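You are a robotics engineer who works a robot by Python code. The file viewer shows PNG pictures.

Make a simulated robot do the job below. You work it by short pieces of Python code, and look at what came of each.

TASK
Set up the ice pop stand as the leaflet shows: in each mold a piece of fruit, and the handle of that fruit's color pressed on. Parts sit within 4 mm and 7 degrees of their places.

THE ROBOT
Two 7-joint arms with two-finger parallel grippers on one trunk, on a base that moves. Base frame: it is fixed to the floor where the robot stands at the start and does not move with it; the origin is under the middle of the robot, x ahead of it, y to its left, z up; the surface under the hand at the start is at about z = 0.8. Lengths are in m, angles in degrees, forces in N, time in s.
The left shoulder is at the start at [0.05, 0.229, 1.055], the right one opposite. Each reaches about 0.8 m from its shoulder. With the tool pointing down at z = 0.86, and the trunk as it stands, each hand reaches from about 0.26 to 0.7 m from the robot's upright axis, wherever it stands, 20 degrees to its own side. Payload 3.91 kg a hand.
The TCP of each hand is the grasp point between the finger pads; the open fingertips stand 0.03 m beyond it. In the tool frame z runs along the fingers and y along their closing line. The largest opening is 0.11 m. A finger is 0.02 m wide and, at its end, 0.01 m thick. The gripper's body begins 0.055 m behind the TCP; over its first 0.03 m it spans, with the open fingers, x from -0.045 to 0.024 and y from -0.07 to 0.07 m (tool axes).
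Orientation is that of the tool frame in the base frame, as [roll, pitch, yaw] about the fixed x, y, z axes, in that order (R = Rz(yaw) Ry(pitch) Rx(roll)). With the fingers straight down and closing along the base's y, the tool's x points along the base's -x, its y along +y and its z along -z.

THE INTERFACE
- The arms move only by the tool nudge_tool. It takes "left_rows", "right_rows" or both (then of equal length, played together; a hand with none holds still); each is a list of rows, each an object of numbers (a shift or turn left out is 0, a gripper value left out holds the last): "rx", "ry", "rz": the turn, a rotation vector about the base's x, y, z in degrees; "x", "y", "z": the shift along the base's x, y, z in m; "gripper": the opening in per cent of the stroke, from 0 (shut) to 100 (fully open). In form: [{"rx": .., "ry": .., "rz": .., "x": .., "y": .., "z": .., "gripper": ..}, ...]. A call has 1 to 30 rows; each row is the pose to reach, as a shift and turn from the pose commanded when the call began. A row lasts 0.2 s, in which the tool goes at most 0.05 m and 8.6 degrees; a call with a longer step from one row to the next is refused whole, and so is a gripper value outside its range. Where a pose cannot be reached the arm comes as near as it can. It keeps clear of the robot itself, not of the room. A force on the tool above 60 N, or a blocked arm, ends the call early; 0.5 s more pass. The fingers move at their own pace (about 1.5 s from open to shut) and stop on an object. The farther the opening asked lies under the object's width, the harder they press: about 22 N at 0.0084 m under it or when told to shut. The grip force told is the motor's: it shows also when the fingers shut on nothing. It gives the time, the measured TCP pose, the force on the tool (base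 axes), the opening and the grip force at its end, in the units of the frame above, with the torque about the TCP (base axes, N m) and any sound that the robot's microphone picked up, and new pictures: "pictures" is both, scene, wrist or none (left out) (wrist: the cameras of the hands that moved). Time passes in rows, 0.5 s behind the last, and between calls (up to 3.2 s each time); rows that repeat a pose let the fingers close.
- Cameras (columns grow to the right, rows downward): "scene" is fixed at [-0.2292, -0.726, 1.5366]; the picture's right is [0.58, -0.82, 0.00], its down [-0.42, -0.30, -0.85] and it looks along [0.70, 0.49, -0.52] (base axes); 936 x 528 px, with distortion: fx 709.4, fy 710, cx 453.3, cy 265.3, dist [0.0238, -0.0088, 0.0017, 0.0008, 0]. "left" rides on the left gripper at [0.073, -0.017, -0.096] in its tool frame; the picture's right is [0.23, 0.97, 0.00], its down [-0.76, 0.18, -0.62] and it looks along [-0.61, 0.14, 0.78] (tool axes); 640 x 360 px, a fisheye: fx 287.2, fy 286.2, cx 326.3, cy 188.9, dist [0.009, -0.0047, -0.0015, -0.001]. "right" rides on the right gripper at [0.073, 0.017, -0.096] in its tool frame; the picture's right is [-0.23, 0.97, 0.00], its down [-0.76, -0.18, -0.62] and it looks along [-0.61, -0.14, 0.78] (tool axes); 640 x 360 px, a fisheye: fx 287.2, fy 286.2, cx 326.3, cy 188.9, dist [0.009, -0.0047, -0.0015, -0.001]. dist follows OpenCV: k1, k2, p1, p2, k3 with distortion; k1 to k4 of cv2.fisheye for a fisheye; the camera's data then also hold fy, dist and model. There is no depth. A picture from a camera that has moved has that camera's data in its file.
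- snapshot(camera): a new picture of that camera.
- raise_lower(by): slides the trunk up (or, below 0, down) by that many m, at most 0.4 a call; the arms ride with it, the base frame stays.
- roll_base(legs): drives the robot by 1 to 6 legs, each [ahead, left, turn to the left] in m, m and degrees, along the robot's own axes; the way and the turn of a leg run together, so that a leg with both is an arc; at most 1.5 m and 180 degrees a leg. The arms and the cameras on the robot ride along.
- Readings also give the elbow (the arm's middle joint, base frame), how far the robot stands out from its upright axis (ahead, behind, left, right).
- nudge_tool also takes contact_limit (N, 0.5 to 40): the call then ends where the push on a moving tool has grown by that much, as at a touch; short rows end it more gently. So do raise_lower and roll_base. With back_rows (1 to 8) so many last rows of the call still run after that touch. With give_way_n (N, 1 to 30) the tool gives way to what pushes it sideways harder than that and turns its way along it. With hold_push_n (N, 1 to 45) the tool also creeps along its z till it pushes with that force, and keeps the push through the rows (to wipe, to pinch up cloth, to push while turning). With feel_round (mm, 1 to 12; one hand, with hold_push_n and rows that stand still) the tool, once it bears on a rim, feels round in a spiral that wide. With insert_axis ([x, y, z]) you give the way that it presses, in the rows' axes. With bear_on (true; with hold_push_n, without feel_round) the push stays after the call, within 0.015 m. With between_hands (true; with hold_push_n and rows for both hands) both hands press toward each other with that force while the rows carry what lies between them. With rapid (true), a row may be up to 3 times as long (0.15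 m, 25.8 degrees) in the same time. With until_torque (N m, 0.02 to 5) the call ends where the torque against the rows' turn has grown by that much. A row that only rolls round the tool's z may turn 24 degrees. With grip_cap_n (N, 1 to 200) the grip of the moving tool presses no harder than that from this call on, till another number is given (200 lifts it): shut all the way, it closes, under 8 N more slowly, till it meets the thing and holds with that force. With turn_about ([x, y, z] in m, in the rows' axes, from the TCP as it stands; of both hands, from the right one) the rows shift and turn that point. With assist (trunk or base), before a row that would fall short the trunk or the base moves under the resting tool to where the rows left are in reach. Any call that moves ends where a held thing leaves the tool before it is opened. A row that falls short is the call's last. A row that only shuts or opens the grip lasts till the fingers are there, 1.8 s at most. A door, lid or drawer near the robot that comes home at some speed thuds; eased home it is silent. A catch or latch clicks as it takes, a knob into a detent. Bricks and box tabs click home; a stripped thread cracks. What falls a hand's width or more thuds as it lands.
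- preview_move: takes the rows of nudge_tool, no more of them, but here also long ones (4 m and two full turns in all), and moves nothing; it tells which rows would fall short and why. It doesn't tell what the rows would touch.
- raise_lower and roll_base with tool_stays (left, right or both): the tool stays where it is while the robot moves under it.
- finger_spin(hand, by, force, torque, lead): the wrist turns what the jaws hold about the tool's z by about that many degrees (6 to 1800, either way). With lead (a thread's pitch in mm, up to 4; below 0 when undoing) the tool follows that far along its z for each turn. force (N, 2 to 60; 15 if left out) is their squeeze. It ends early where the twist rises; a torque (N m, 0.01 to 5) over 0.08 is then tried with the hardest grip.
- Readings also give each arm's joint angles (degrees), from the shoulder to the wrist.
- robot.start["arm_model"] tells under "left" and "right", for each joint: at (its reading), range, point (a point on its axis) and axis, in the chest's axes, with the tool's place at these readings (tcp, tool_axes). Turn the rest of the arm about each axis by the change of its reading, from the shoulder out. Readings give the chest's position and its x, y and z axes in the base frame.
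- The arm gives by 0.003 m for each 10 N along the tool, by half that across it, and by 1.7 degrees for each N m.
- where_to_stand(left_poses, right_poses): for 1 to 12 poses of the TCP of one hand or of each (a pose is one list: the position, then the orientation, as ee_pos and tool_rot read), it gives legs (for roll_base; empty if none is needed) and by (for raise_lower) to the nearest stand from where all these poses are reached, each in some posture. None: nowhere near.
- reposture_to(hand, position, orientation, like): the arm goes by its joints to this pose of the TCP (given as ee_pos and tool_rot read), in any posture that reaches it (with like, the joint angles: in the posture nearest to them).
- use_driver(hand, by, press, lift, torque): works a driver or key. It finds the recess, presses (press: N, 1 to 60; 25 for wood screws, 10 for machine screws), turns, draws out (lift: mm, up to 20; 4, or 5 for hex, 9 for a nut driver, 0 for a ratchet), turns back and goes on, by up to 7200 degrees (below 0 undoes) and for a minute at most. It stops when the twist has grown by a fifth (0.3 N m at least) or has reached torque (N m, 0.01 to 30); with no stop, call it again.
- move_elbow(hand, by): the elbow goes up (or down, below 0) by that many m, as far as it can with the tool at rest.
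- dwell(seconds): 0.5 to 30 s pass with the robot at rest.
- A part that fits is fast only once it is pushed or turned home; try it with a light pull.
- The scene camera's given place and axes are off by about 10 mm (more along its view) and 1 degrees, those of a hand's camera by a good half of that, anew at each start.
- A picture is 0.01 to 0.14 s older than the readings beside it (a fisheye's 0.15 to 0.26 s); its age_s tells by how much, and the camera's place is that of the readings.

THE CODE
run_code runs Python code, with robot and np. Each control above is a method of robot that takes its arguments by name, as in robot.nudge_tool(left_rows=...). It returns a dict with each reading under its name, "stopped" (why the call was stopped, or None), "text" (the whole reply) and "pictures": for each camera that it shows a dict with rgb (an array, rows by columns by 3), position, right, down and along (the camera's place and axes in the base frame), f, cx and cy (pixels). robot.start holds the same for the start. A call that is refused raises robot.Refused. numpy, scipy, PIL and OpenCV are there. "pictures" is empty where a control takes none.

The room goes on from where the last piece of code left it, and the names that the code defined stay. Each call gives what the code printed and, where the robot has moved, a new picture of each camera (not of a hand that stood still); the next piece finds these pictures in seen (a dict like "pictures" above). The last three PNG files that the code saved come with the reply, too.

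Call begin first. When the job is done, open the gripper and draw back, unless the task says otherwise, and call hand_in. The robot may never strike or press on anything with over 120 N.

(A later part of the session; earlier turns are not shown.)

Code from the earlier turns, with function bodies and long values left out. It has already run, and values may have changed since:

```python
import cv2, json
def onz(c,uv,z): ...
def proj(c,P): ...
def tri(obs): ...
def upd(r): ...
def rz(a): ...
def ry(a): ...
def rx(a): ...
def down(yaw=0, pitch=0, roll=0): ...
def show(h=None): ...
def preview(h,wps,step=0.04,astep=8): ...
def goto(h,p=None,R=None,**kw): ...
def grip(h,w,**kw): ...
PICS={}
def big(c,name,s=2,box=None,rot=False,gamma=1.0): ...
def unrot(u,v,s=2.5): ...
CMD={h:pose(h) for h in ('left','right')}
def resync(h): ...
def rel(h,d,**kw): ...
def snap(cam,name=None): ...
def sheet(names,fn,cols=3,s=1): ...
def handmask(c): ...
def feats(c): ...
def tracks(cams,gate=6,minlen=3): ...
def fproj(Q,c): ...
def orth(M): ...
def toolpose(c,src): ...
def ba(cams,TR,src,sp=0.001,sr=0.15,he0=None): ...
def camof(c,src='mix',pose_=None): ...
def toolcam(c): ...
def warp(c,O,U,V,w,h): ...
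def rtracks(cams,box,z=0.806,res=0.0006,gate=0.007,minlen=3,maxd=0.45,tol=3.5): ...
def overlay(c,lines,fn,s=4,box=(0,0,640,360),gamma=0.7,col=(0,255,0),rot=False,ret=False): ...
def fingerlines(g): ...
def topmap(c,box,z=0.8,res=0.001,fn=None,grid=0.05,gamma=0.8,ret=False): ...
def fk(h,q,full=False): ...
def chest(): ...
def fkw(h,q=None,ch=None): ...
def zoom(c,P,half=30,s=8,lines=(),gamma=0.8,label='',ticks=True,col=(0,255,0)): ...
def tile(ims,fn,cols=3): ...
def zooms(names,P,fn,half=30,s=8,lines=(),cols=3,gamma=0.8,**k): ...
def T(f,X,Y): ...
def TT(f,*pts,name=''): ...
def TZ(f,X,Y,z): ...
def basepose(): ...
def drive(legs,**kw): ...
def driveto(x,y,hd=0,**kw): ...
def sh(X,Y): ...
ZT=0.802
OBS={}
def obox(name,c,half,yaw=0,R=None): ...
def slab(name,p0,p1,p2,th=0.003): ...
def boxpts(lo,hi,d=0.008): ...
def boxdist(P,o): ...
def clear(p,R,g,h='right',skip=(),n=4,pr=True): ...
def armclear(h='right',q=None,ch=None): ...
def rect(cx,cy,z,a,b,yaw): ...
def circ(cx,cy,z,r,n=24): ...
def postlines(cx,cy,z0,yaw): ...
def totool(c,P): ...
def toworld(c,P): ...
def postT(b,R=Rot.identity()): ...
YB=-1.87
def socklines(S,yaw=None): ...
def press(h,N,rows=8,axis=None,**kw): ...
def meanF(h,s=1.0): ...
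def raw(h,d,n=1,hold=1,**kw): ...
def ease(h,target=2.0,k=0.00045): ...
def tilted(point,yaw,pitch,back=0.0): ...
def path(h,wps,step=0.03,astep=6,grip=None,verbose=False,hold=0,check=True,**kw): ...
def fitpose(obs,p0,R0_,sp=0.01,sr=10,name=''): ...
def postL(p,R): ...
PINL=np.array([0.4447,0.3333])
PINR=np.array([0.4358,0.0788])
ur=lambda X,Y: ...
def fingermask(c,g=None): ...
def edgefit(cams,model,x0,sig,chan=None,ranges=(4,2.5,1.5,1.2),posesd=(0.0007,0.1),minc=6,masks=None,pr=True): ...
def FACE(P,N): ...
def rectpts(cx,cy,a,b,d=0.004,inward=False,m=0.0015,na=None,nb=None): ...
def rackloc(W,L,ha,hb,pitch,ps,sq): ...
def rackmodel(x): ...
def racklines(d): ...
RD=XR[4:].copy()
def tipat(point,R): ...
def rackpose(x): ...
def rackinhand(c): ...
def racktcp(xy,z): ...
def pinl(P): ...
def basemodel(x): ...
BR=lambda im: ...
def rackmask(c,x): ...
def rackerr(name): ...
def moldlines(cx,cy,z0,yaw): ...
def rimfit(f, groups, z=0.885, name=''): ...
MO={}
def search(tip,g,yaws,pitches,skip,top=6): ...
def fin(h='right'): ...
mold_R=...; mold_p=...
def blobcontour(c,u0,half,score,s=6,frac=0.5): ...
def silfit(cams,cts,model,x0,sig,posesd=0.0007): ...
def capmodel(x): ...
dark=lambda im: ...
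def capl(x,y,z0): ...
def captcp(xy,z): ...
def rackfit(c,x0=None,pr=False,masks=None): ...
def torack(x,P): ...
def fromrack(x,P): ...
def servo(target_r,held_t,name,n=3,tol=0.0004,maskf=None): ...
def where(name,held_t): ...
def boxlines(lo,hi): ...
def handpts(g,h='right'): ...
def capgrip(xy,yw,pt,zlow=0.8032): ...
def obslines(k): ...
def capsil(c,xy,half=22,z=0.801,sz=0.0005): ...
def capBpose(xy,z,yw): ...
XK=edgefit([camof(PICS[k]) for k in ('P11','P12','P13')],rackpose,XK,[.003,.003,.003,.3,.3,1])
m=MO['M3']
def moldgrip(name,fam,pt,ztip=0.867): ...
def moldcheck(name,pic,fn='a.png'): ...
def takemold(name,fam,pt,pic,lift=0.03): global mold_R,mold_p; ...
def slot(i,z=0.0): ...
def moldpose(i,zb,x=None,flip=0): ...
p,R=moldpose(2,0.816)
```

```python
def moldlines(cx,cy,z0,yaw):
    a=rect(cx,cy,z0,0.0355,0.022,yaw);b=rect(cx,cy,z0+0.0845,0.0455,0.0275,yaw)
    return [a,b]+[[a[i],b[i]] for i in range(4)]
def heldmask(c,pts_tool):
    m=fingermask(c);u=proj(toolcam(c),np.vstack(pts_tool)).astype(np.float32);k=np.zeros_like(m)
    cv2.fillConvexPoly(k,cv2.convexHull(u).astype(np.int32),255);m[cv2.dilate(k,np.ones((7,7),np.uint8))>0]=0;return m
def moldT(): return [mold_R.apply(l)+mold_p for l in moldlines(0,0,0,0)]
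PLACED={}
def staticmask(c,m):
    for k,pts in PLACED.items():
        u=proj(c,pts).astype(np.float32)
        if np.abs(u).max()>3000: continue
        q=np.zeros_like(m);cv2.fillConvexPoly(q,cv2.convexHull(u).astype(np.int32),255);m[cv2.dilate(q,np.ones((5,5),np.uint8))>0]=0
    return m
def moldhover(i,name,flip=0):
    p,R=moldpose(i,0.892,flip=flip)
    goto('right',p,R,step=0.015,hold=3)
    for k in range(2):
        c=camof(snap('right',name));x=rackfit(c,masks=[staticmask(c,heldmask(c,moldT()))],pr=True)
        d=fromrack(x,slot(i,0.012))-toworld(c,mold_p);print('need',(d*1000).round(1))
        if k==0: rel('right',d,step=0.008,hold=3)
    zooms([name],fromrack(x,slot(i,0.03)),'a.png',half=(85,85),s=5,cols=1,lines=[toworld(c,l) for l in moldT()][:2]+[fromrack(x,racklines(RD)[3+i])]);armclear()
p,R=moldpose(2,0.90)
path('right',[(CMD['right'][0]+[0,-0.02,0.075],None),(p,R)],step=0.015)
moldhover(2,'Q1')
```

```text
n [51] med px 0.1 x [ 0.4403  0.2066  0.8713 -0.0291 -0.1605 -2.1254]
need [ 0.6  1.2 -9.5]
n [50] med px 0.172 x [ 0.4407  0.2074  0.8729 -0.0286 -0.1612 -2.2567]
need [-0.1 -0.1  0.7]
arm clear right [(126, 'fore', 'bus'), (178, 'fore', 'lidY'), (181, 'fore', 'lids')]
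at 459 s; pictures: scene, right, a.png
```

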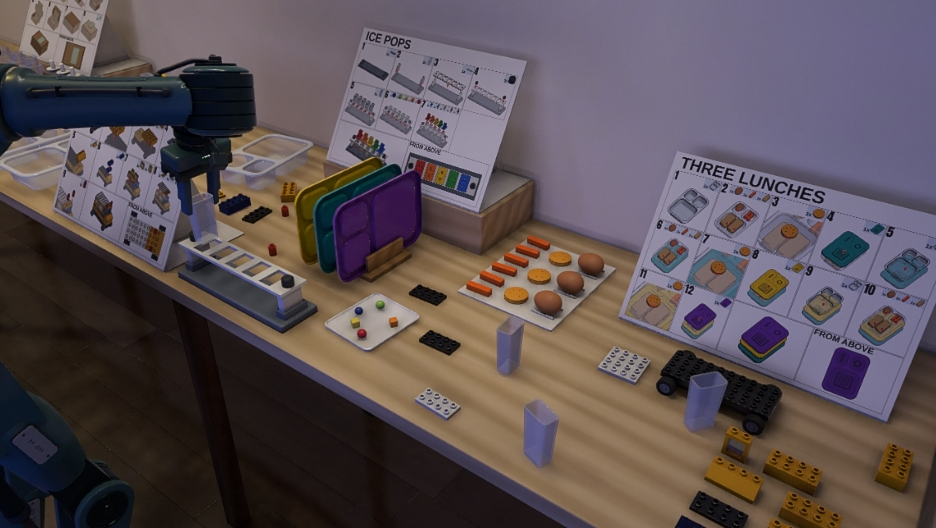

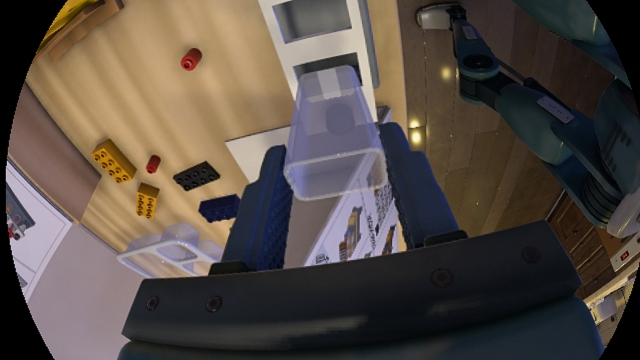

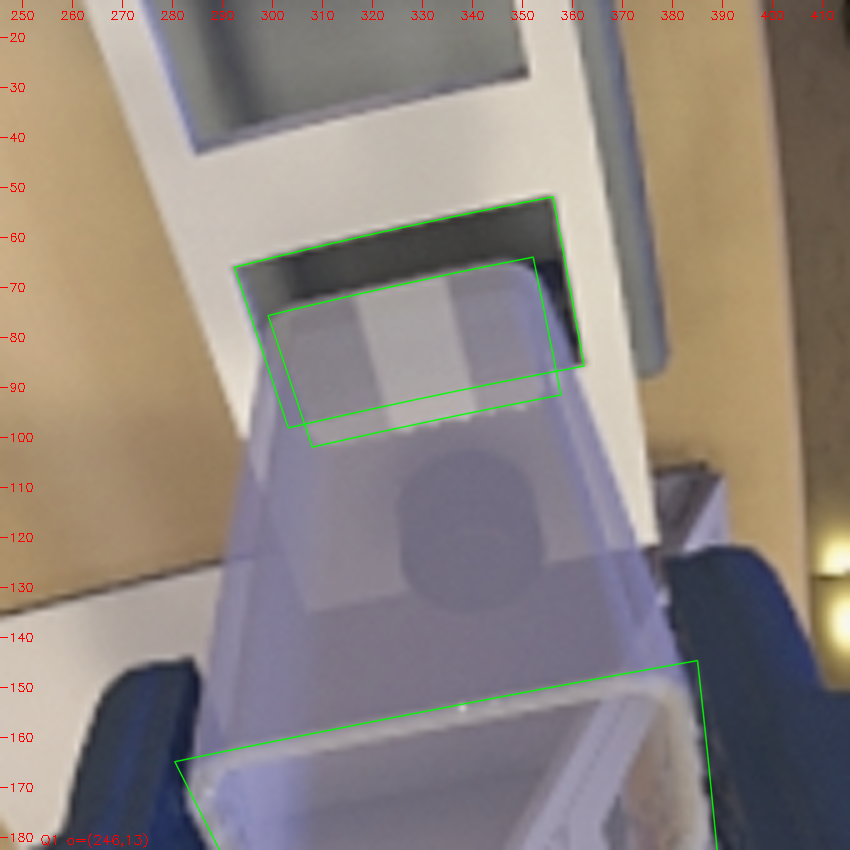

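```python
def molddown(name):
    r=rel('right',(0,0,-0.060),step=0.005,contact_limit=2.5)
    if not r['stopped']: r=rel('right',(0,0,-0.014),step=0.001,contact_limit=2.5)
    show('right')
    c=camof(snap('right',name));print('bottom',toworld(c,mold_p),'in rack',torack(XK,toworld(c,mold_p)))
    return c
c=molddown('Q2')
zooms(['Q2'],(330,150),'a.png',half=(85,85),s=5,cols=1,lines=[toworld(c,l) for l in moldT()][:2])
```

```text
right pos [0.4444 0.2923 0.9109] rot [179.9, 11.8, -91.6] F [0.7, 0.2, -0.6] T [-0.02, -0.03, 0.0] gap 0.0452 gf 10.9 q [82.1, 45.6, -111.0, 107.2, -98.5, 55.9, 154.6] el [0.3135, 0.0131, 1.2228]
  t 464.8 stopped: stopped in row 10 (right hand): the force on the tool changed by as much as was asked; the commanded pose now lies on the row's line, as far along as the tool got ["right joints allow a turn about the tool's z of: [20.0, -320.0]", 'stops so far: 2', "stopped in row 10 (right hand): the force on the tool changed by as much as was asked; the commanded pose now lies on the row's line, as far along as the tool got"]
  err mm [ 1.1  1.2 -8.1] deg 0.26
right pos [0.4444 0.2923 0.9109] rot [179.9, 11.8, -91.6] F [0.7, 0.2, -0.6] T [-0.02, -0.03, 0.0] gap 0.0452 gf 10.9 q [82.1, 45.6, -111.0, 107.2, -98.5, 55.9, 154.6] el [0.3135, 0.0131, 1.2228]
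  t 464.8 stopped: stopped in row 10 (right hand): the force on the tool changed by as much as was asked; the commanded pose now lies on the row's line, as far along as the tool got ["right joints allow a turn about the tool's z of: [20.0, -320.0]", 'stops so far: 2', "stopped in row 10 (right hand): the force on the tool changed by as much as was asked; the commanded pose now lies on the row's line, as far along as the tool got"]
bottom [0.4434 0.2976 0.8163] in rack [-0.0007  0.0914 -0.0553]
at 465 s; pictures: scene, right, a.png
```

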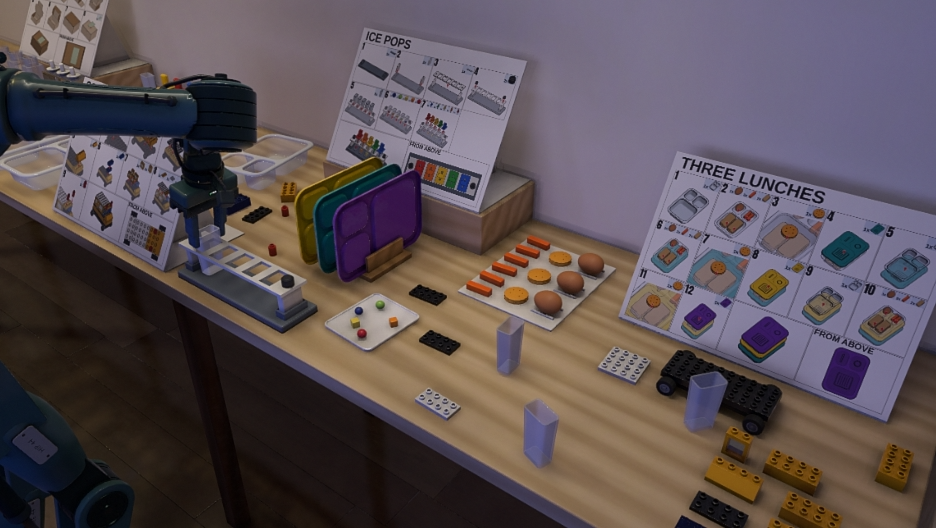

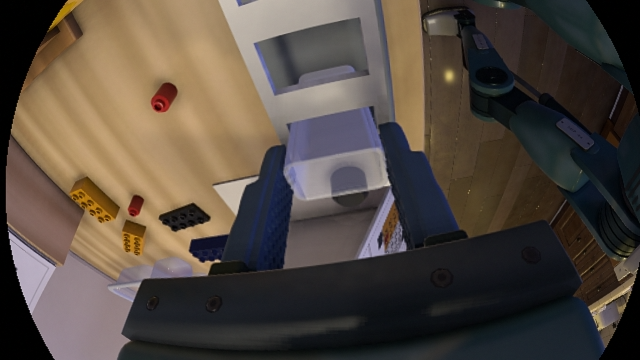

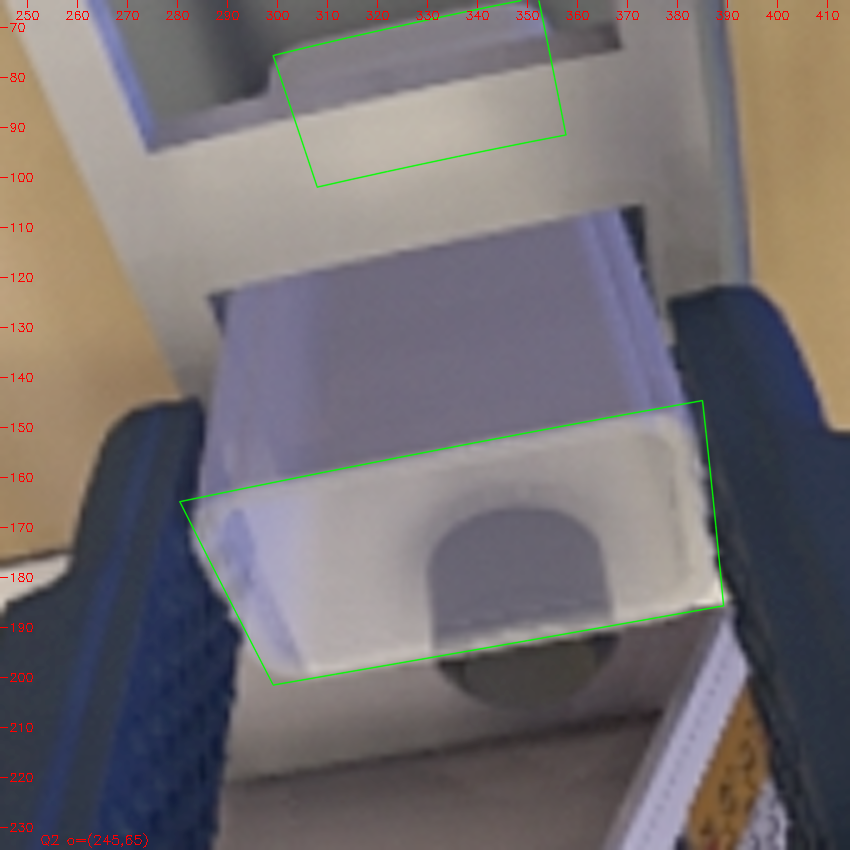

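```python
def placed(i):
    xy=fromrack(XK,slot(i))[:2];PLACED['m%d'%i]=np.vstack(moldlines(*xy,0.816,XK[5]))[5:10]
    PLACED['m%d'%i]=np.vstack([PLACED['m%d'%i],rect(*xy,0.8716,0.043,0.026,XK[5])]);obox('m%d'%i,(*xy,0.858),(0.0228,0.0138,0.0425),XK[5])
grip('right',0.058);rel('right',(0,0,0.04),step=0.01);placed(2)
path('right',[((0.44,0.22,1.08),None),((0.44,0.2,1.2),down(-225,0)),((0.46,0.2,1.2),down(-182,-20))])
zooms(['K3','K4','K5'],(0.985,1.245,0.86),'a.png',half=45,s=6)
zooms(['K2','K3','K4','K6'],(0.99,1.03,0.88),'b.png',half=(85,45),s=5,cols=2)
```

```text
right pos [0.4443 0.2923 0.9109] rot [179.9, 11.8, -91.6] F [1.0, 0.5, -0.8] T [-0.02, 0.01, 0.04] gap 0.0583 gf 0.1 q [82.1, 45.6, -111.0, 107.2, -98.5, 55.9, 154.6] el [0.3135, 0.0131, 1.2228]
  t 465.5 stopped: None ["right joints allow a turn about the tool's z of: [20.0, -320.0]", 'stops so far: 2']
at 471 s; pictures: scene, right, a.png, b.png
```

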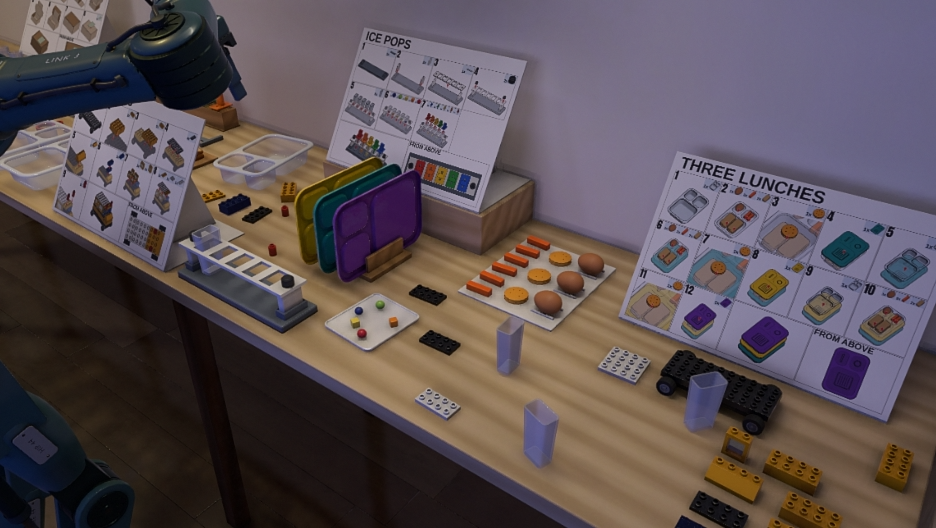

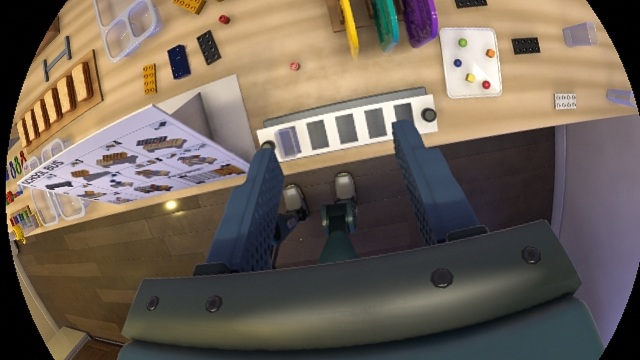

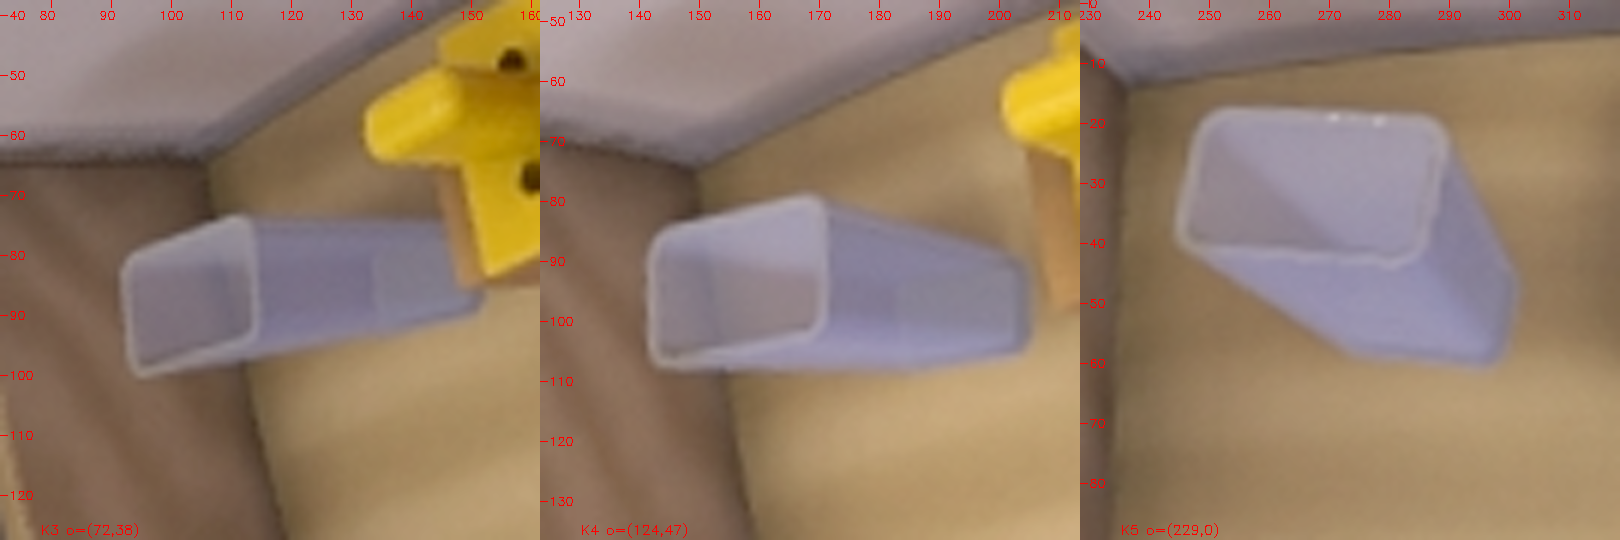

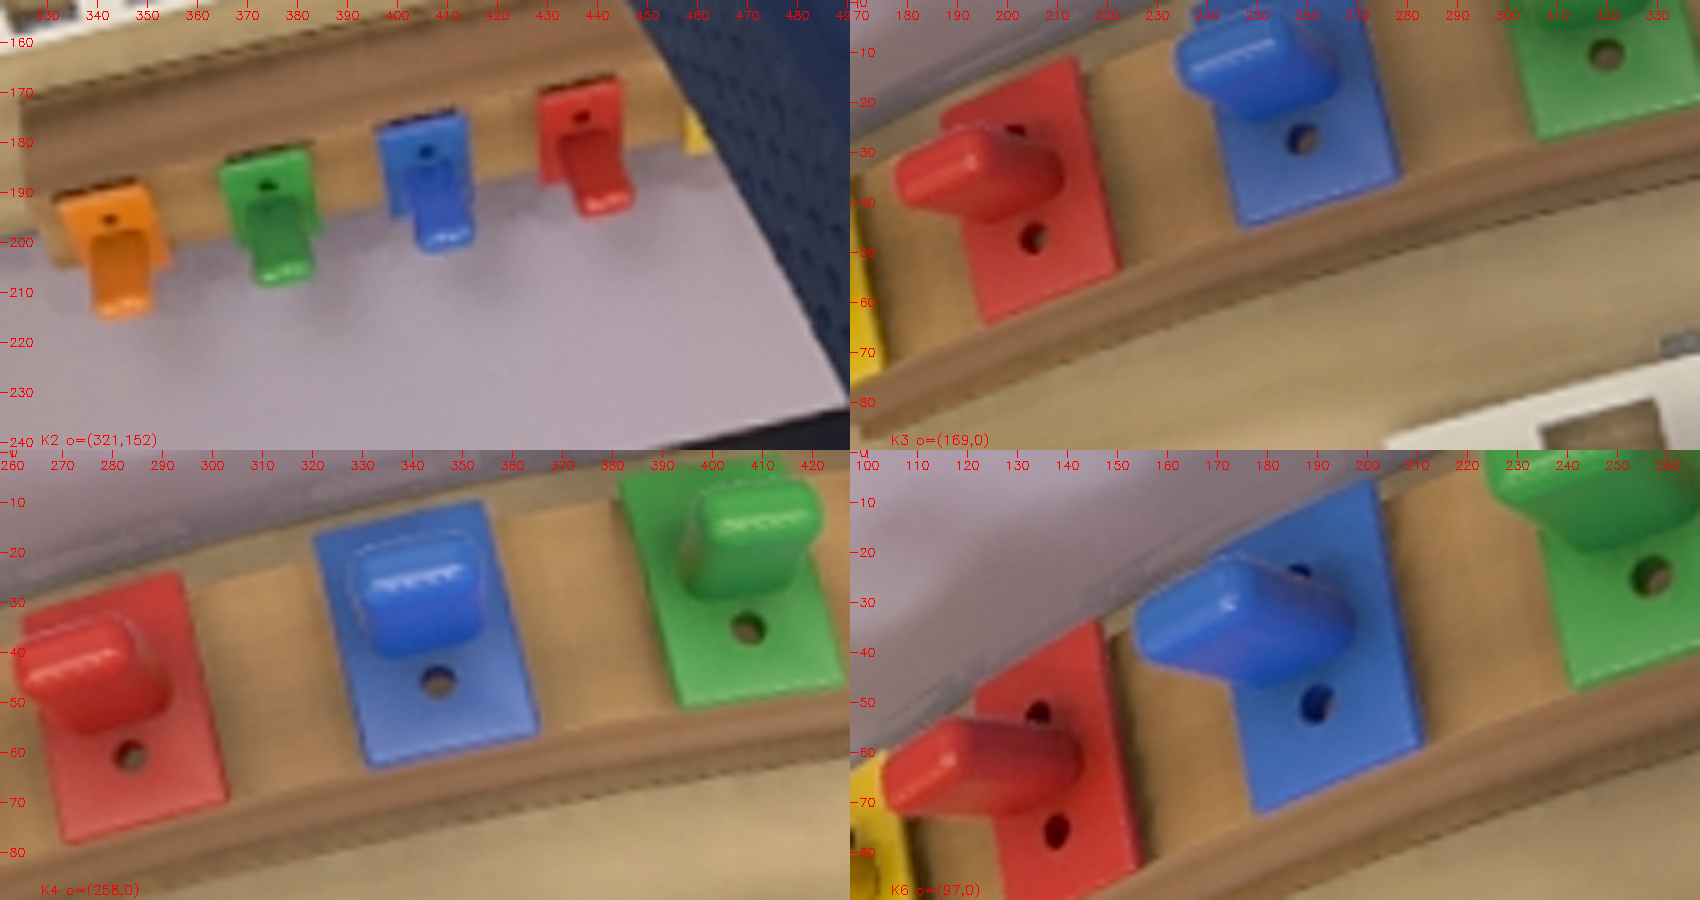

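```python
MO['M5']=rimfit('a',[[(119,256),(251,206),(260,333),(131,384)],[(647,234),(829,186),(828,331),(648,375)],[(1203,103),(1455,116),(1421,273),(1169,250)]],z=0.886)
TT('a',(207,160),(697,168),(1128,88),name='box2/wall corner')
h1=TT('b',(467,107),(1240,229),(365,770),(1254,815),name='blue near-left')
h2=TT('b',(375,120),(1403,180),(541,735),(1424,747),name='blue near-right')
h3=TT('b',(486,499),(1373,476),name='blue far-right')
h4=TT('b',(622,75),(985,324),(63,845),name='red near-left')
h5=TT('b',(537,90),(1120,272),(230,801),(1141,868),name='red near-right')
h6=TT('b',(1077,56),(180,570),(1098,619),name='red far-right')
TT('b',(443,240),(1228,58),(415,570),(1190,612),name='blue top')
TT('b',(605,203),(937,165),(73,657),(927,766),name='red top')
print(np.linalg.norm(h1-h2),np.linalg.norm(h2-h3),np.linalg.norm(h4-h5),np.linalg.norm(h5-h6))
c=camof(PICS['K4']);print('box2 front',onz(c,(174,201),ZT),onz(c,(130,218),0.891),'wall',onz(c,(200,54),ZT),onz(camof(PICS['K5']),(300,6),ZT))
c2=camof(PICS['K5']);print(tri([(c,np.array([130,218.])),(c2,np.array([190,160.]))]))
topmap(camof(PICS['K4']),(0.92,1.06,0.86,1.30),z=h1[2],res=0.0003,fn='c.png',grid=0.02)
```

```text
[0.9812 1.2467 0.886 ] 79.7 [46.1 26.6 45.6 28.8]
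 [0.9806 1.245  0.886 ] 79.4 [46.5 27.1 46.1 28. ]
 [0.9808 1.245  0.886 ] 77.1 [45.7 28.8 45.7 27.9]
box2/wall corner [1.0473 1.3163 0.8014] maxerr px 0.3
blue near-left [0.9525 1.0549 0.8597] maxerr px 2.4
blue near-right [0.9517 1.0191 0.8565] maxerr px 3.4
blue far-right [1.0018 1.0154 0.8678] maxerr px 0.3
red near-left [0.9556 1.1186 0.8582] maxerr px 0.9
red near-right [0.9536 1.0834 0.8591] maxerr px 2.2
red far-right [1.0042 1.0789 0.8665] maxerr px 0.6
blue top [0.9758 1.0345 0.9011] maxerr px 1.3
red top [0.9795 1.0985 0.8993] maxerr px 1.4
0.03596587860547695 0.0515095864538457 0.035207489013171306 0.05137108645566867
box2 front [0.8506 1.3244 0.802 ] [0.8519 1.3334 0.891 ] wall [1.0402 1.2223 0.802 ] [1.0444 1.227  0.802 ]
(array([0.8514, 1.3403, 0.8848]), [array([-0. , -0.1]), array([0. , 0.1])])
at 471 s; pictures: c.png
```

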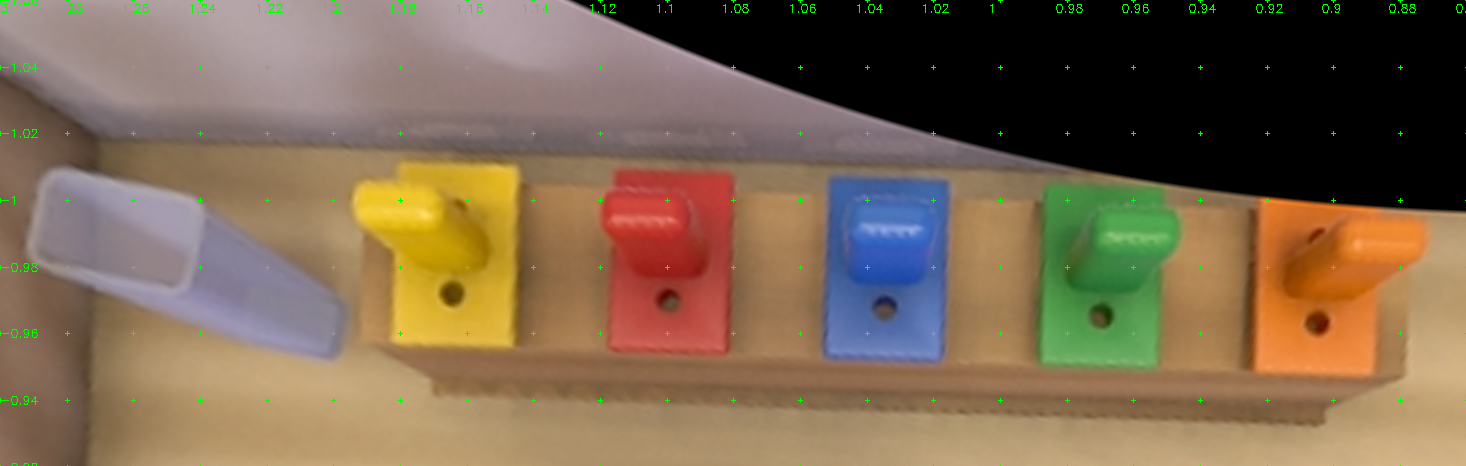

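```python
print('vend',tri([(camof(PICS['K2']),np.array([(838+.5)/1.5-.5,(688-540+.5)/1.5-.5])),(camof(PICS['K1']),np.array([(1797-960+.5)/1.5-.5,(245+.5)/1.5-.5]))]),
 tri([(camof(PICS['K2']),np.array([(812+.5)/1.5-.5,(704-540+.5)/1.5-.5])),(camof(PICS['K5']),np.array([(1222-960+.5)/1.5-.5,(350+.5)/1.5-.5]))]))
obox('wall',(1.542,1.2,1.2),(0.5,3,1.2),-2.2)
obox('box2',(0.95,1.545,0.846),(0.098,0.225,0.045),-2.2)
slab('leaf2',(0.850,1.333,0.89),(0.867,1.76,0.89),(1.003,1.327,1.16),0.003)
obox('vend',(0.795,1.36,0.885),(0.035,0.08,0.085),-2.2)
obox('hblock',(0.979,1.035,0.832),(0.03,0.167,0.031),-2.1)
HC={n:np.array([0.9795,1.0355])+rz(-2.1).apply([0,0.065*k,0])[:2] for n,k in (('orange',-2),('green',-1),('blue',0),('red',1),('yellow',2))}
for n_,p in HC.items(): obox('h'+n_,(*p,0.882),(0.006,0.0125,0.021),-2.1)
MO['M5'][2]=79;obox('M5',(*MO['M5'][:2],0.844),(0.0228,0.014,0.0425),79)
p,R=moldgrip('M5',90,-38,0.872)
for d in ((-0.03,0,0.12),(0,0,0.03),(0,0,0)): clear(p+d,R,0.06,skip=['M5','table'],n=4)
driveto(0.04,1.42,0);driveto(0.04,1.42,30);driveto(0.15,1.42,30)
path('right',[((0.66,1.27,1.17),R),(p+[-0.06,0,0.13],R),(p+[-0.015,0,0.05],R)],grip=60/1.1,step=0.02,hold=2)
snap('right','Q3');show('right');armclear();moldcheck('M5','Q3')
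```

```text
vend (array([0.8032, 1.315 , 0.9128]), [array([1.2, 0.9]), array([-1. , -0.6])]) (array([0.7987, 1.2852, 0.9501]), [array([18.5,  4.7]), array([34.2, -7. ])])
clear mm [(29, 'housing', 'leaf2'), (31, 'finger', 'leaf2'), (74, 'housing', 'vend'), (78, 'finger', 'wall')]
clear mm [(12, 'housing', 'leaf2'), (27, 'finger', 'hyellow'), (31, 'finger', 'box2'), (33, 'finger', 'hblock')]
clear mm [(6, 'finger', 'hblock'), (11, 'housing', 'leaf2'), (16, 'wrist', 'vend'), (22, 'finger', 'box2')]
base [0.0384 1.4224 0.2   ] out [0.479, 0.295, 0.691, 0.556] chest [0.0383, 1.4183, 1.2578] stopped None ['stops so far: 2']
base [ 0.0393  1.4189 29.6   ] out [0.479, 0.295, 0.69, 0.557] chest [0.0379, 1.4175, 1.2592] stopped None ['stops so far: 2']
base [ 0.1471  1.4184 29.6   ] out [0.479, 0.295, 0.69, 0.557] chest [0.1515, 1.4192, 1.2589] stopped None ['stops so far: 2']
right pos [0.9488 1.2512 0.9457] rot [180.0, -38.2, -10.8] F [0.2, -0.3, 0.4] T [0.02, -0.04, 0.02] gap 0.0604 gf 0.0 q [80.7, 53.1, -108.8, 58.6, -120.5, 42.9, 69.3] el [0.5946, 1.1378, 1.2197]
  t 490.3 stopped: None ["right joints allow a turn about the tool's z of: [110.0, -250.0]", 'stops so far: 2']
arm clear right [(70, 'fore', 'vend'), (71, 'fore', 'leaf2'), (155, 'fore', 'box2')]
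at 490 s; pictures: scene, right, left, a.png
```

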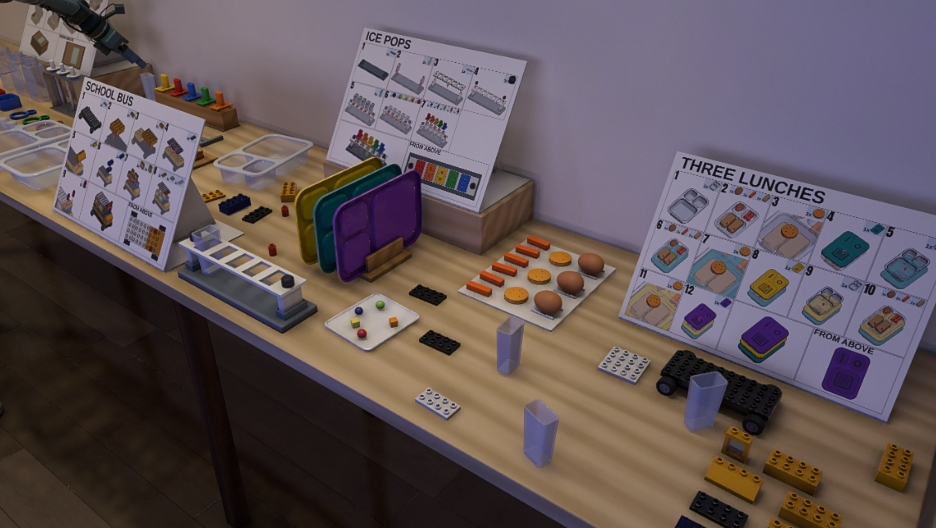

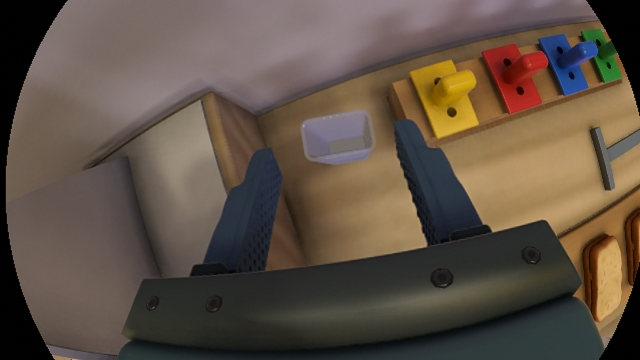

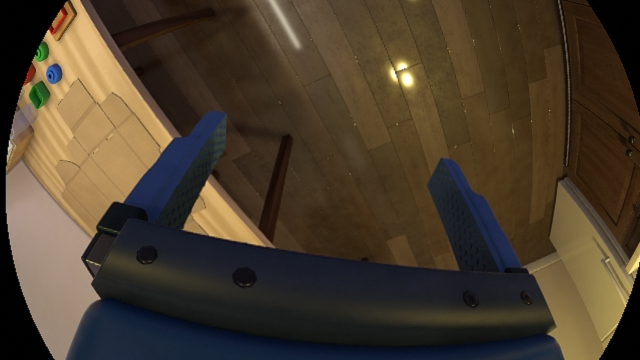

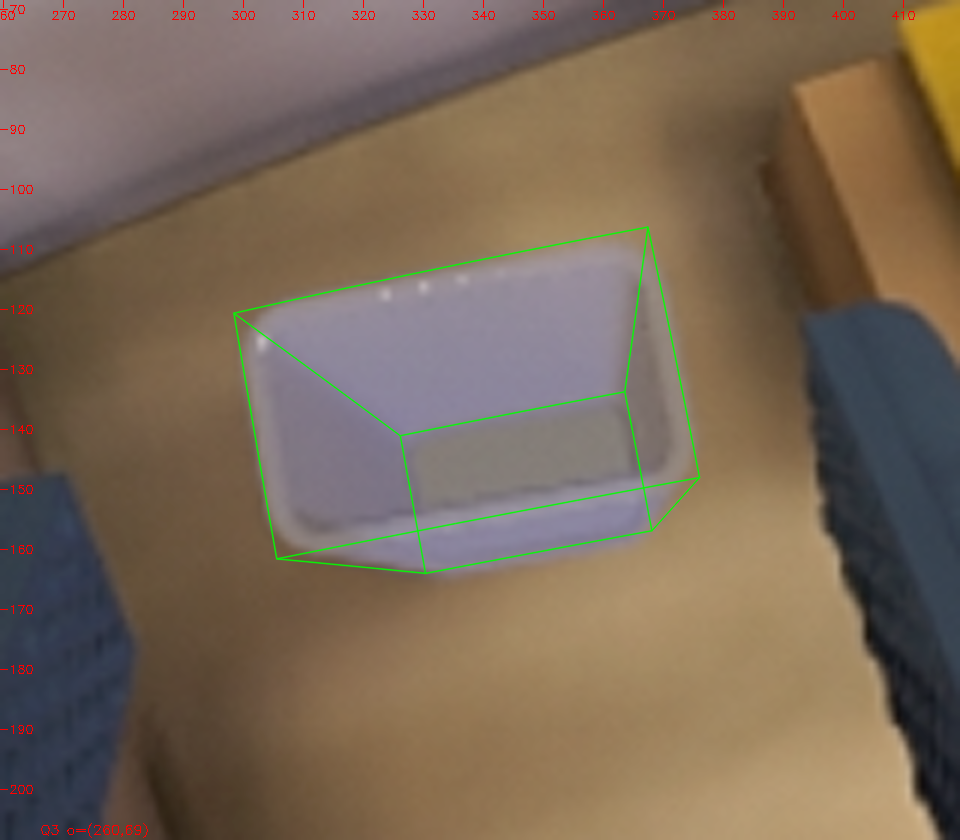

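```python
def moldgrip(name,fam,pt,ztip=None):
    m=MO[name];R=down(m[2]+fam,pt);ztip=ztip or (0.867+0.005*abs(pt)/38)
    z=R.apply([0,0,1]);sh=z[:2]/abs(z[2])*(0.886-ztip)*0.85
    return tipat(np.r_[m[:2]+sh,ztip],R)-R.apply([0,0.0005,0]),R
obox('vend',(0.80,1.36,0.87),(0.035,0.08,0.07),-2.2)
p,R=moldgrip('M5',90,-38);clear(p,R,0.057,skip=['M5','table'],n=4)
grip('right',0.057)
takemold('M5',90,-38,'Q3',lift=0.02);armclear()
```

```text
clear mm [(6, 'finger', 'hblock'), (14, 'housing', 'leaf2'), (24, 'finger', 'hyellow'), (25, 'finger', 'box2')]
right pos [0.9489 1.2513 0.9457] rot [-179.9, -38.2, -11.2] F [-0.6, 0.8, 0.1] T [-0.02, 0.0, -0.01] gap 0.057 gf 0.2 q [80.7, 53.0, -108.8, 58.6, -120.8, 43.3, 70.0] el [0.5974, 1.1377, 1.217]
  t 490.8 stopped: None ["right joints allow a turn about the tool's z of: [110.0, -250.0]", 'stops so far: 2']
right pos [0.9725 1.246  0.8965] rot [-180.0, -38.2, -11.2] F [-0.3, 0.1, -0.1] T [0.0, 0.0, -0.03] gap 0.0455 gf 10.9 q [72.0, 42.9, -106.0, 37.4, -111.7, 34.9, 59.0] el [0.6003, 1.1848, 1.1785]
  t 495.0 stopped: None ["right joints allow a turn about the tool's z of: [120.0, -230.0]", 'stops so far: 2']
mold bottom in tool [-0.0519  0.0006  0.0796]
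right pos [0.9726 1.248  0.916 ] rot [-180.0, -38.2, -11.1] F [0.5, 0.0, -0.3] T [-0.02, -0.04, 0.03] gap 0.0455 gf 10.5 q [74.7, 45.4, -106.3, 42.1, -113.3, 37.4, 60.4] el [0.5998, 1.173, 1.1958]
  t 496.5 stopped: None ["right joints allow a turn about the tool's z of: [120.0, -230.0]", 'stops so far: 2']
arm clear right [(42, 'fore', 'leaf2'), (72, 'fore', 'vend'), (126, 'fore', 'box2')]
at 497 s; pictures: scene, right, a.png
```

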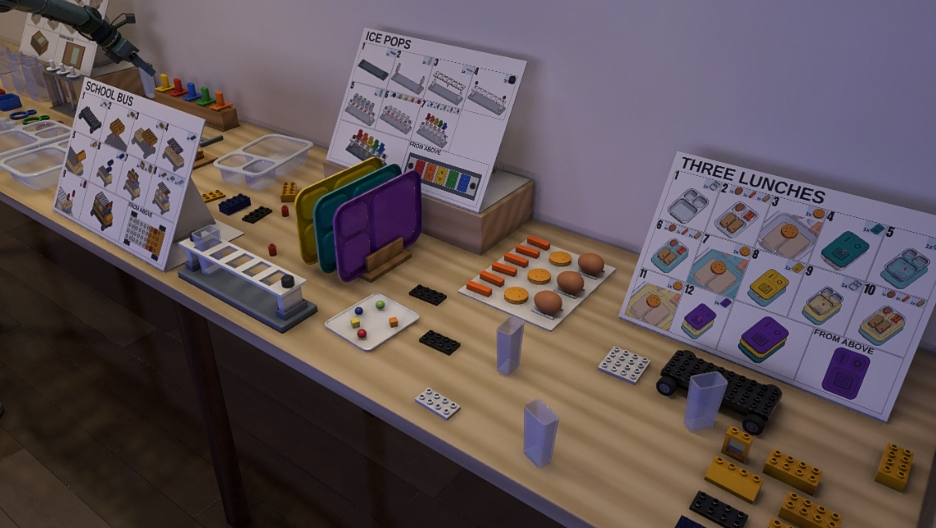

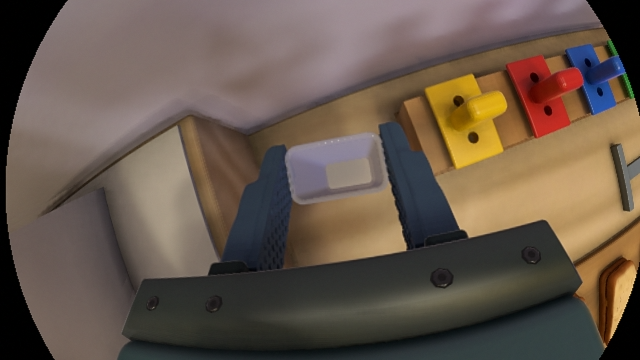

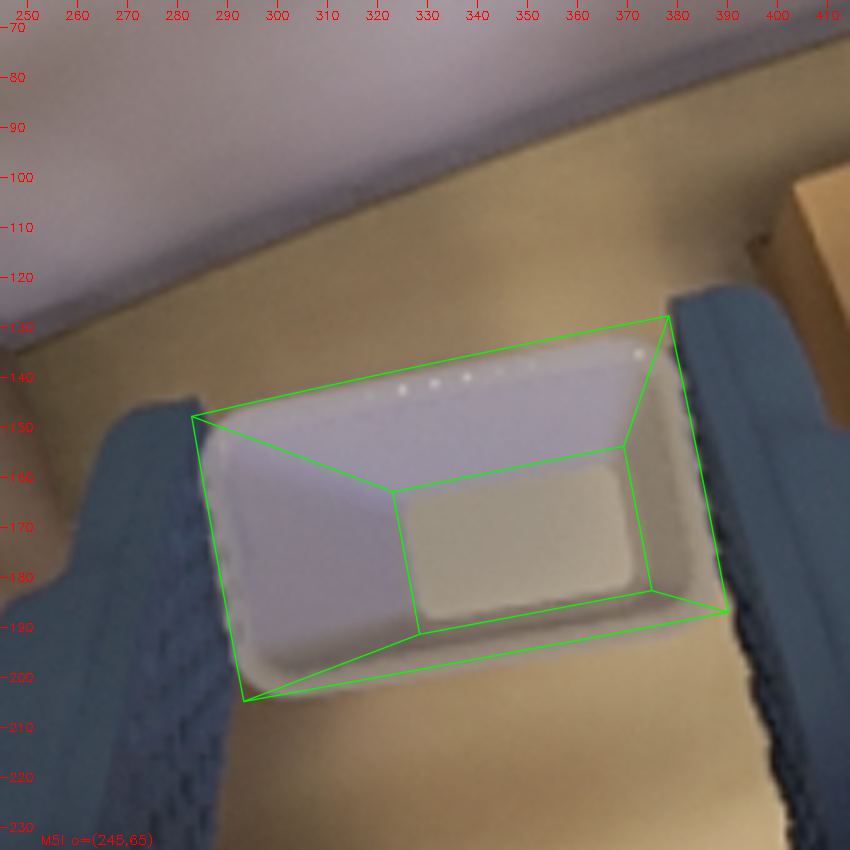

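```python
p0_=CMD['right'][0]
path('right',[(p0_+[-0.03,-0.008,0.10],None),((0.86,1.22,1.12),None),((0.72,1.28,1.2),None)],step=0.02)
driveto(0.04,1.42,30);driveto(0.04,1.42,0)
show('right')
p,R=moldpose(1,0.90,flip=180);print(R.as_euler('xyz',degrees=True),moldpose(1,0.9)[1].as_euler('xyz',degrees=True))
```

```text
base [ 0.0453  1.4212 29.9   ] out [0.468, 0.295, 0.691, 0.591] chest [0.0426, 1.4195, 1.26] stopped None ['stops so far: 2']
base [ 0.0402  1.4199 -0.    ] out [0.468, 0.295, 0.691, 0.591] chest [0.0391, 1.4191, 1.2594] stopped None ['stops so far: 2']
right pos [0.4655 1.0157 1.1981] rot [179.9, -38.2, -40.9] F [0.2, 0.0, -0.6] T [0.02, -0.02, -0.01] gap 0.0453 gf 10.5 q [107.0, 78.6, -89.7, 125.1, -116.1, 98.5, 81.5] el [0.1662, 0.8893, 1.2837]
  t 505.2 stopped: None ['stops so far: 2']
[-179.9942  -38.2215   87.7524] [-179.9942  -38.2215  -92.2476]
at 505 s; pictures: scene, right, left
```

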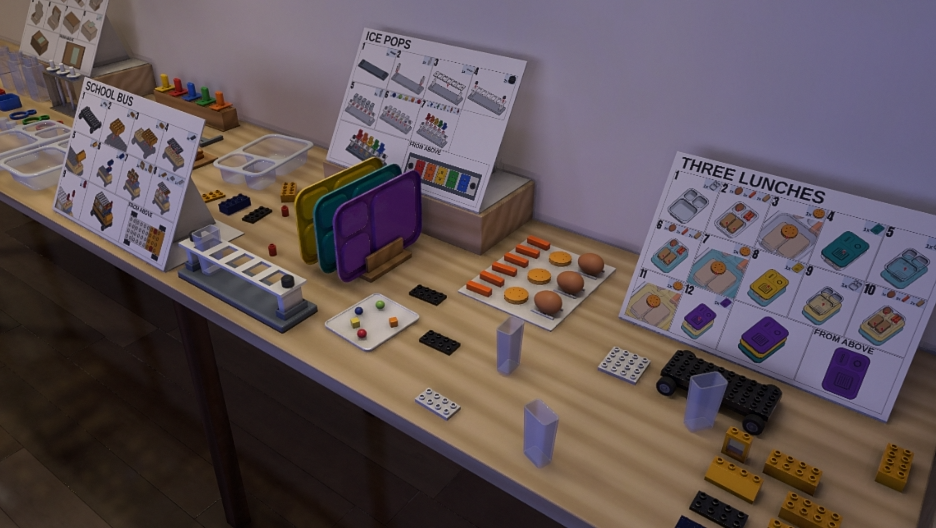

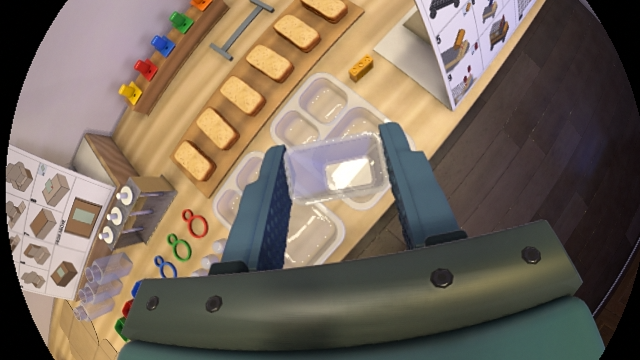

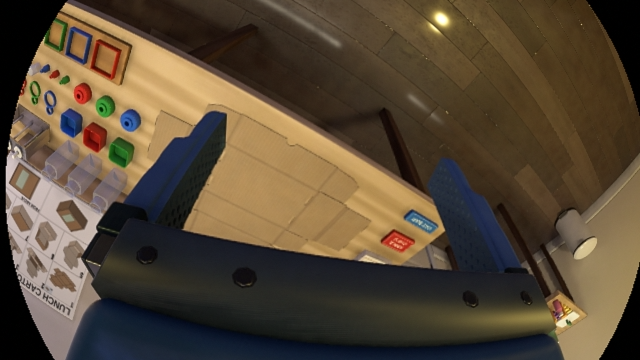

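```python
driveto(0.04,0.42,0)
p,R=moldpose(1,0.93,flip=180);clear(*moldpose(1,0.816,flip=180),0.056,n=4)
path('right',[((0.45,0.2,1.13),R),(p,R)],step=0.02,astep=5)
moldhover(1,'Q4',flip=180);show('right')
```

```text
base [0.0468 0.4286 0.9   ] out [0.468, 0.295, 0.69, 0.592] chest [0.0461, 0.4259, 1.258] stopped None ['stops so far: 2']
clear mm [(10, 'finger', 'rack'), (15, 'finger', 'm2'), (53, 'finger', 'postL'), (57, 'housing', 'rack')]
n [54] med px 0.115 x [ 0.4419  0.2067  0.8721 -0.0277 -0.1596 -2.1609]
need [ 1.   0.2 -8.2]
n [54] med px 0.134 x [ 0.4402  0.2068  0.8722 -0.0295 -0.1595 -2.2135]
need [ 0.5 -1.2 -0.4]
arm clear right [(135, 'fore', 'lids'), (139, 'fore', 'lidY'), (142, 'fore', 'lidP')]
right pos [0.4408 0.2459 0.9787] rot [179.7, -38.2, 87.8] F [0.4, -0.3, -0.9] T [-0.01, -0.03, 0.04] gap 0.0453 gf 10.3 q [73.0, 67.3, -95.1, 113.6, -73.3, 46.5, -54.5] el [0.2393, -0.0783, 1.2167]
  t 523.7 stopped: None ["right joints allow a turn about the tool's z of: [230.0, -120.0]", 'stops so far: 2']
at 524 s; pictures: scene, right, left, a.png
```

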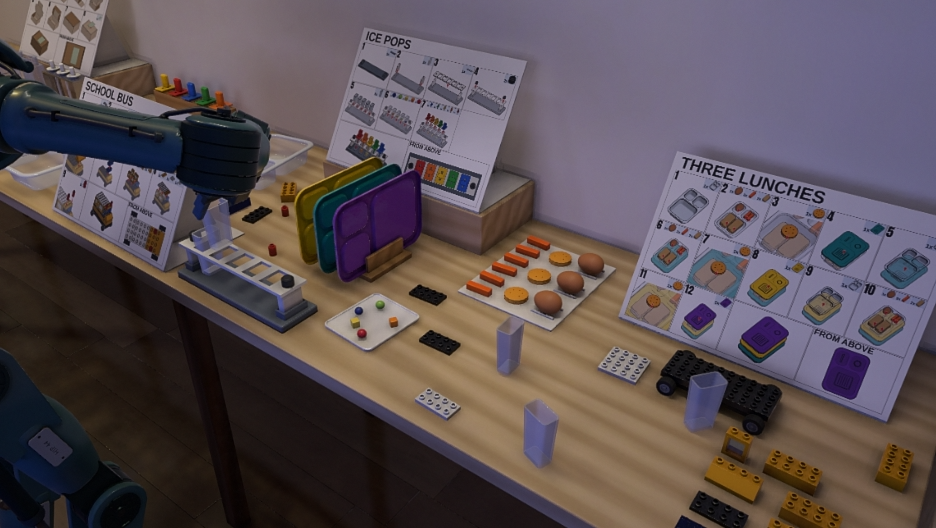

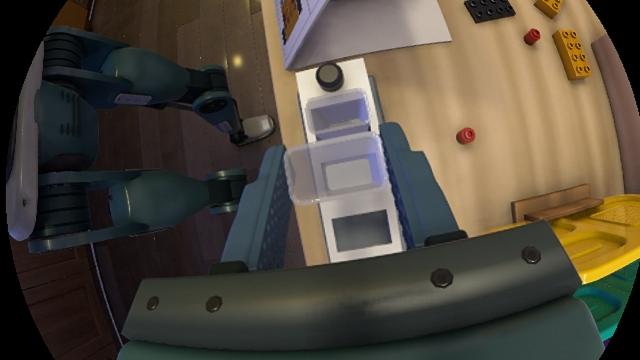

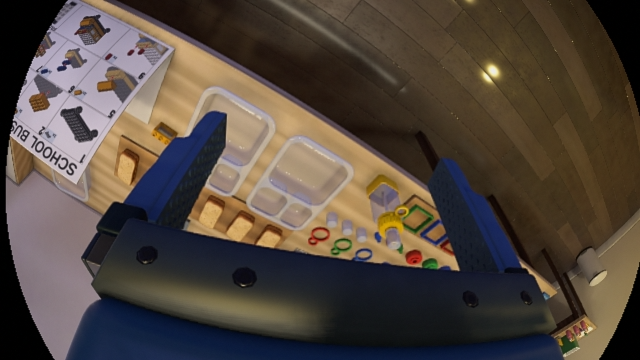

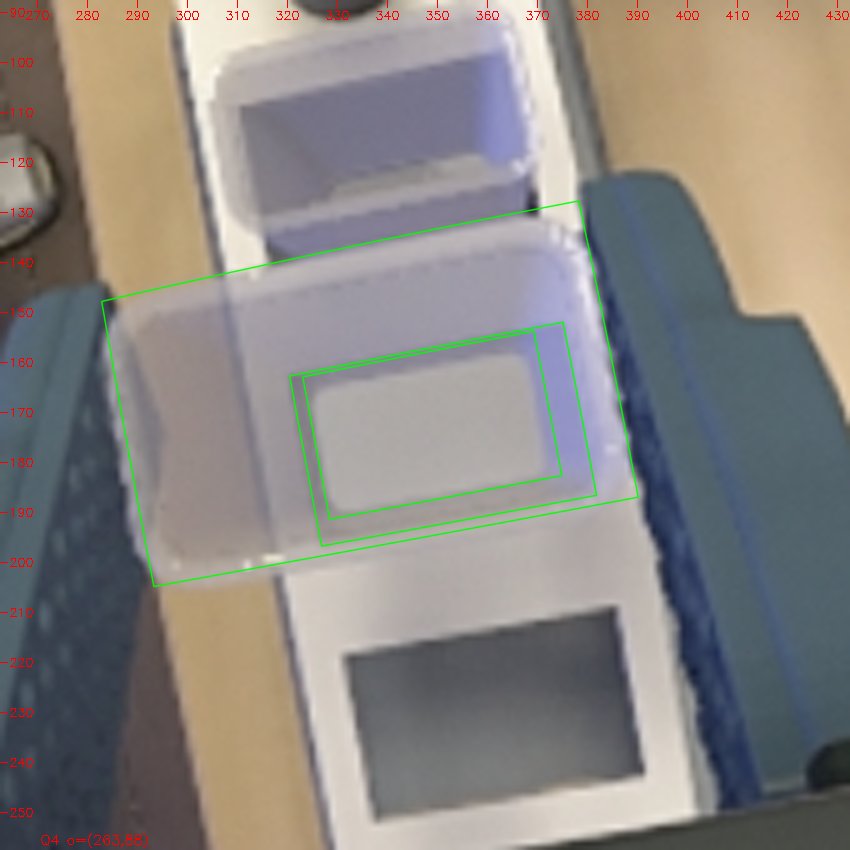

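```python
rel('right',(0.0005,-0.0005,0))
c=molddown('Q5')
if abs(toworld(c,mold_p)[2]-0.8163)<0.002:
    grip('right',0.058);rel('right',(0,-0.01,0.05),step=0.01,hold=1);placed(1);snap('right','Q6')
zooms(['E0','C11','H3','N4'],(0.585,-0.59,0.85),'a.png',half=55,s=6,cols=2)
```

```text
right pos [0.4438 0.2419 0.9066] rot [179.7, -38.2, 87.8] F [-0.3, -0.4, -0.7] T [0.05, 0.03, 0.05] gap 0.0453 gf 10.5 q [66.9, 62.8, -99.5, 105.8, -72.7, 39.1, -62.4] el [0.2493, -0.0664, 1.1907]
  t 530.6 stopped: stopped in row 14 (right hand): the force on the tool changed by as much as was asked; the commanded pose now lies on the row's line, as far along as the tool got ["right joints allow a turn about the tool's z of: [260.0, -110.0]", 'stops so far: 2', "stopped in row 14 (right hand): the force on the tool changed by as much as was asked; the commanded pose now lies on the row's line, as far along as the tool got"]
  err mm [-0.9  1.3 -2.1] deg 0.28
right pos [0.4438 0.2419 0.9066] rot [179.7, -38.2, 87.8] F [-0.3, -0.4, -0.7] T [0.05, 0.03, 0.05] gap 0.0453 gf 10.5 q [66.9, 62.8, -99.5, 105.8, -72.7, 39.1, -62.4] el [0.2493, -0.0664, 1.1907]
  t 530.6 stopped: stopped in row 14 (right hand): the force on the tool changed by as much as was asked; the commanded pose now lies on the row's line, as far along as the tool got ["right joints allow a turn about the tool's z of: [260.0, -110.0]", 'stops so far: 2', "stopped in row 14 (right hand): the force on the tool changed by as much as was asked; the commanded pose now lies on the row's line, as far along as the tool got"]
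bottom [0.4445 0.2507 0.8127] in rack [ 0.0021  0.0446 -0.0589]
at 531 s; pictures: scene, right, a.png
```

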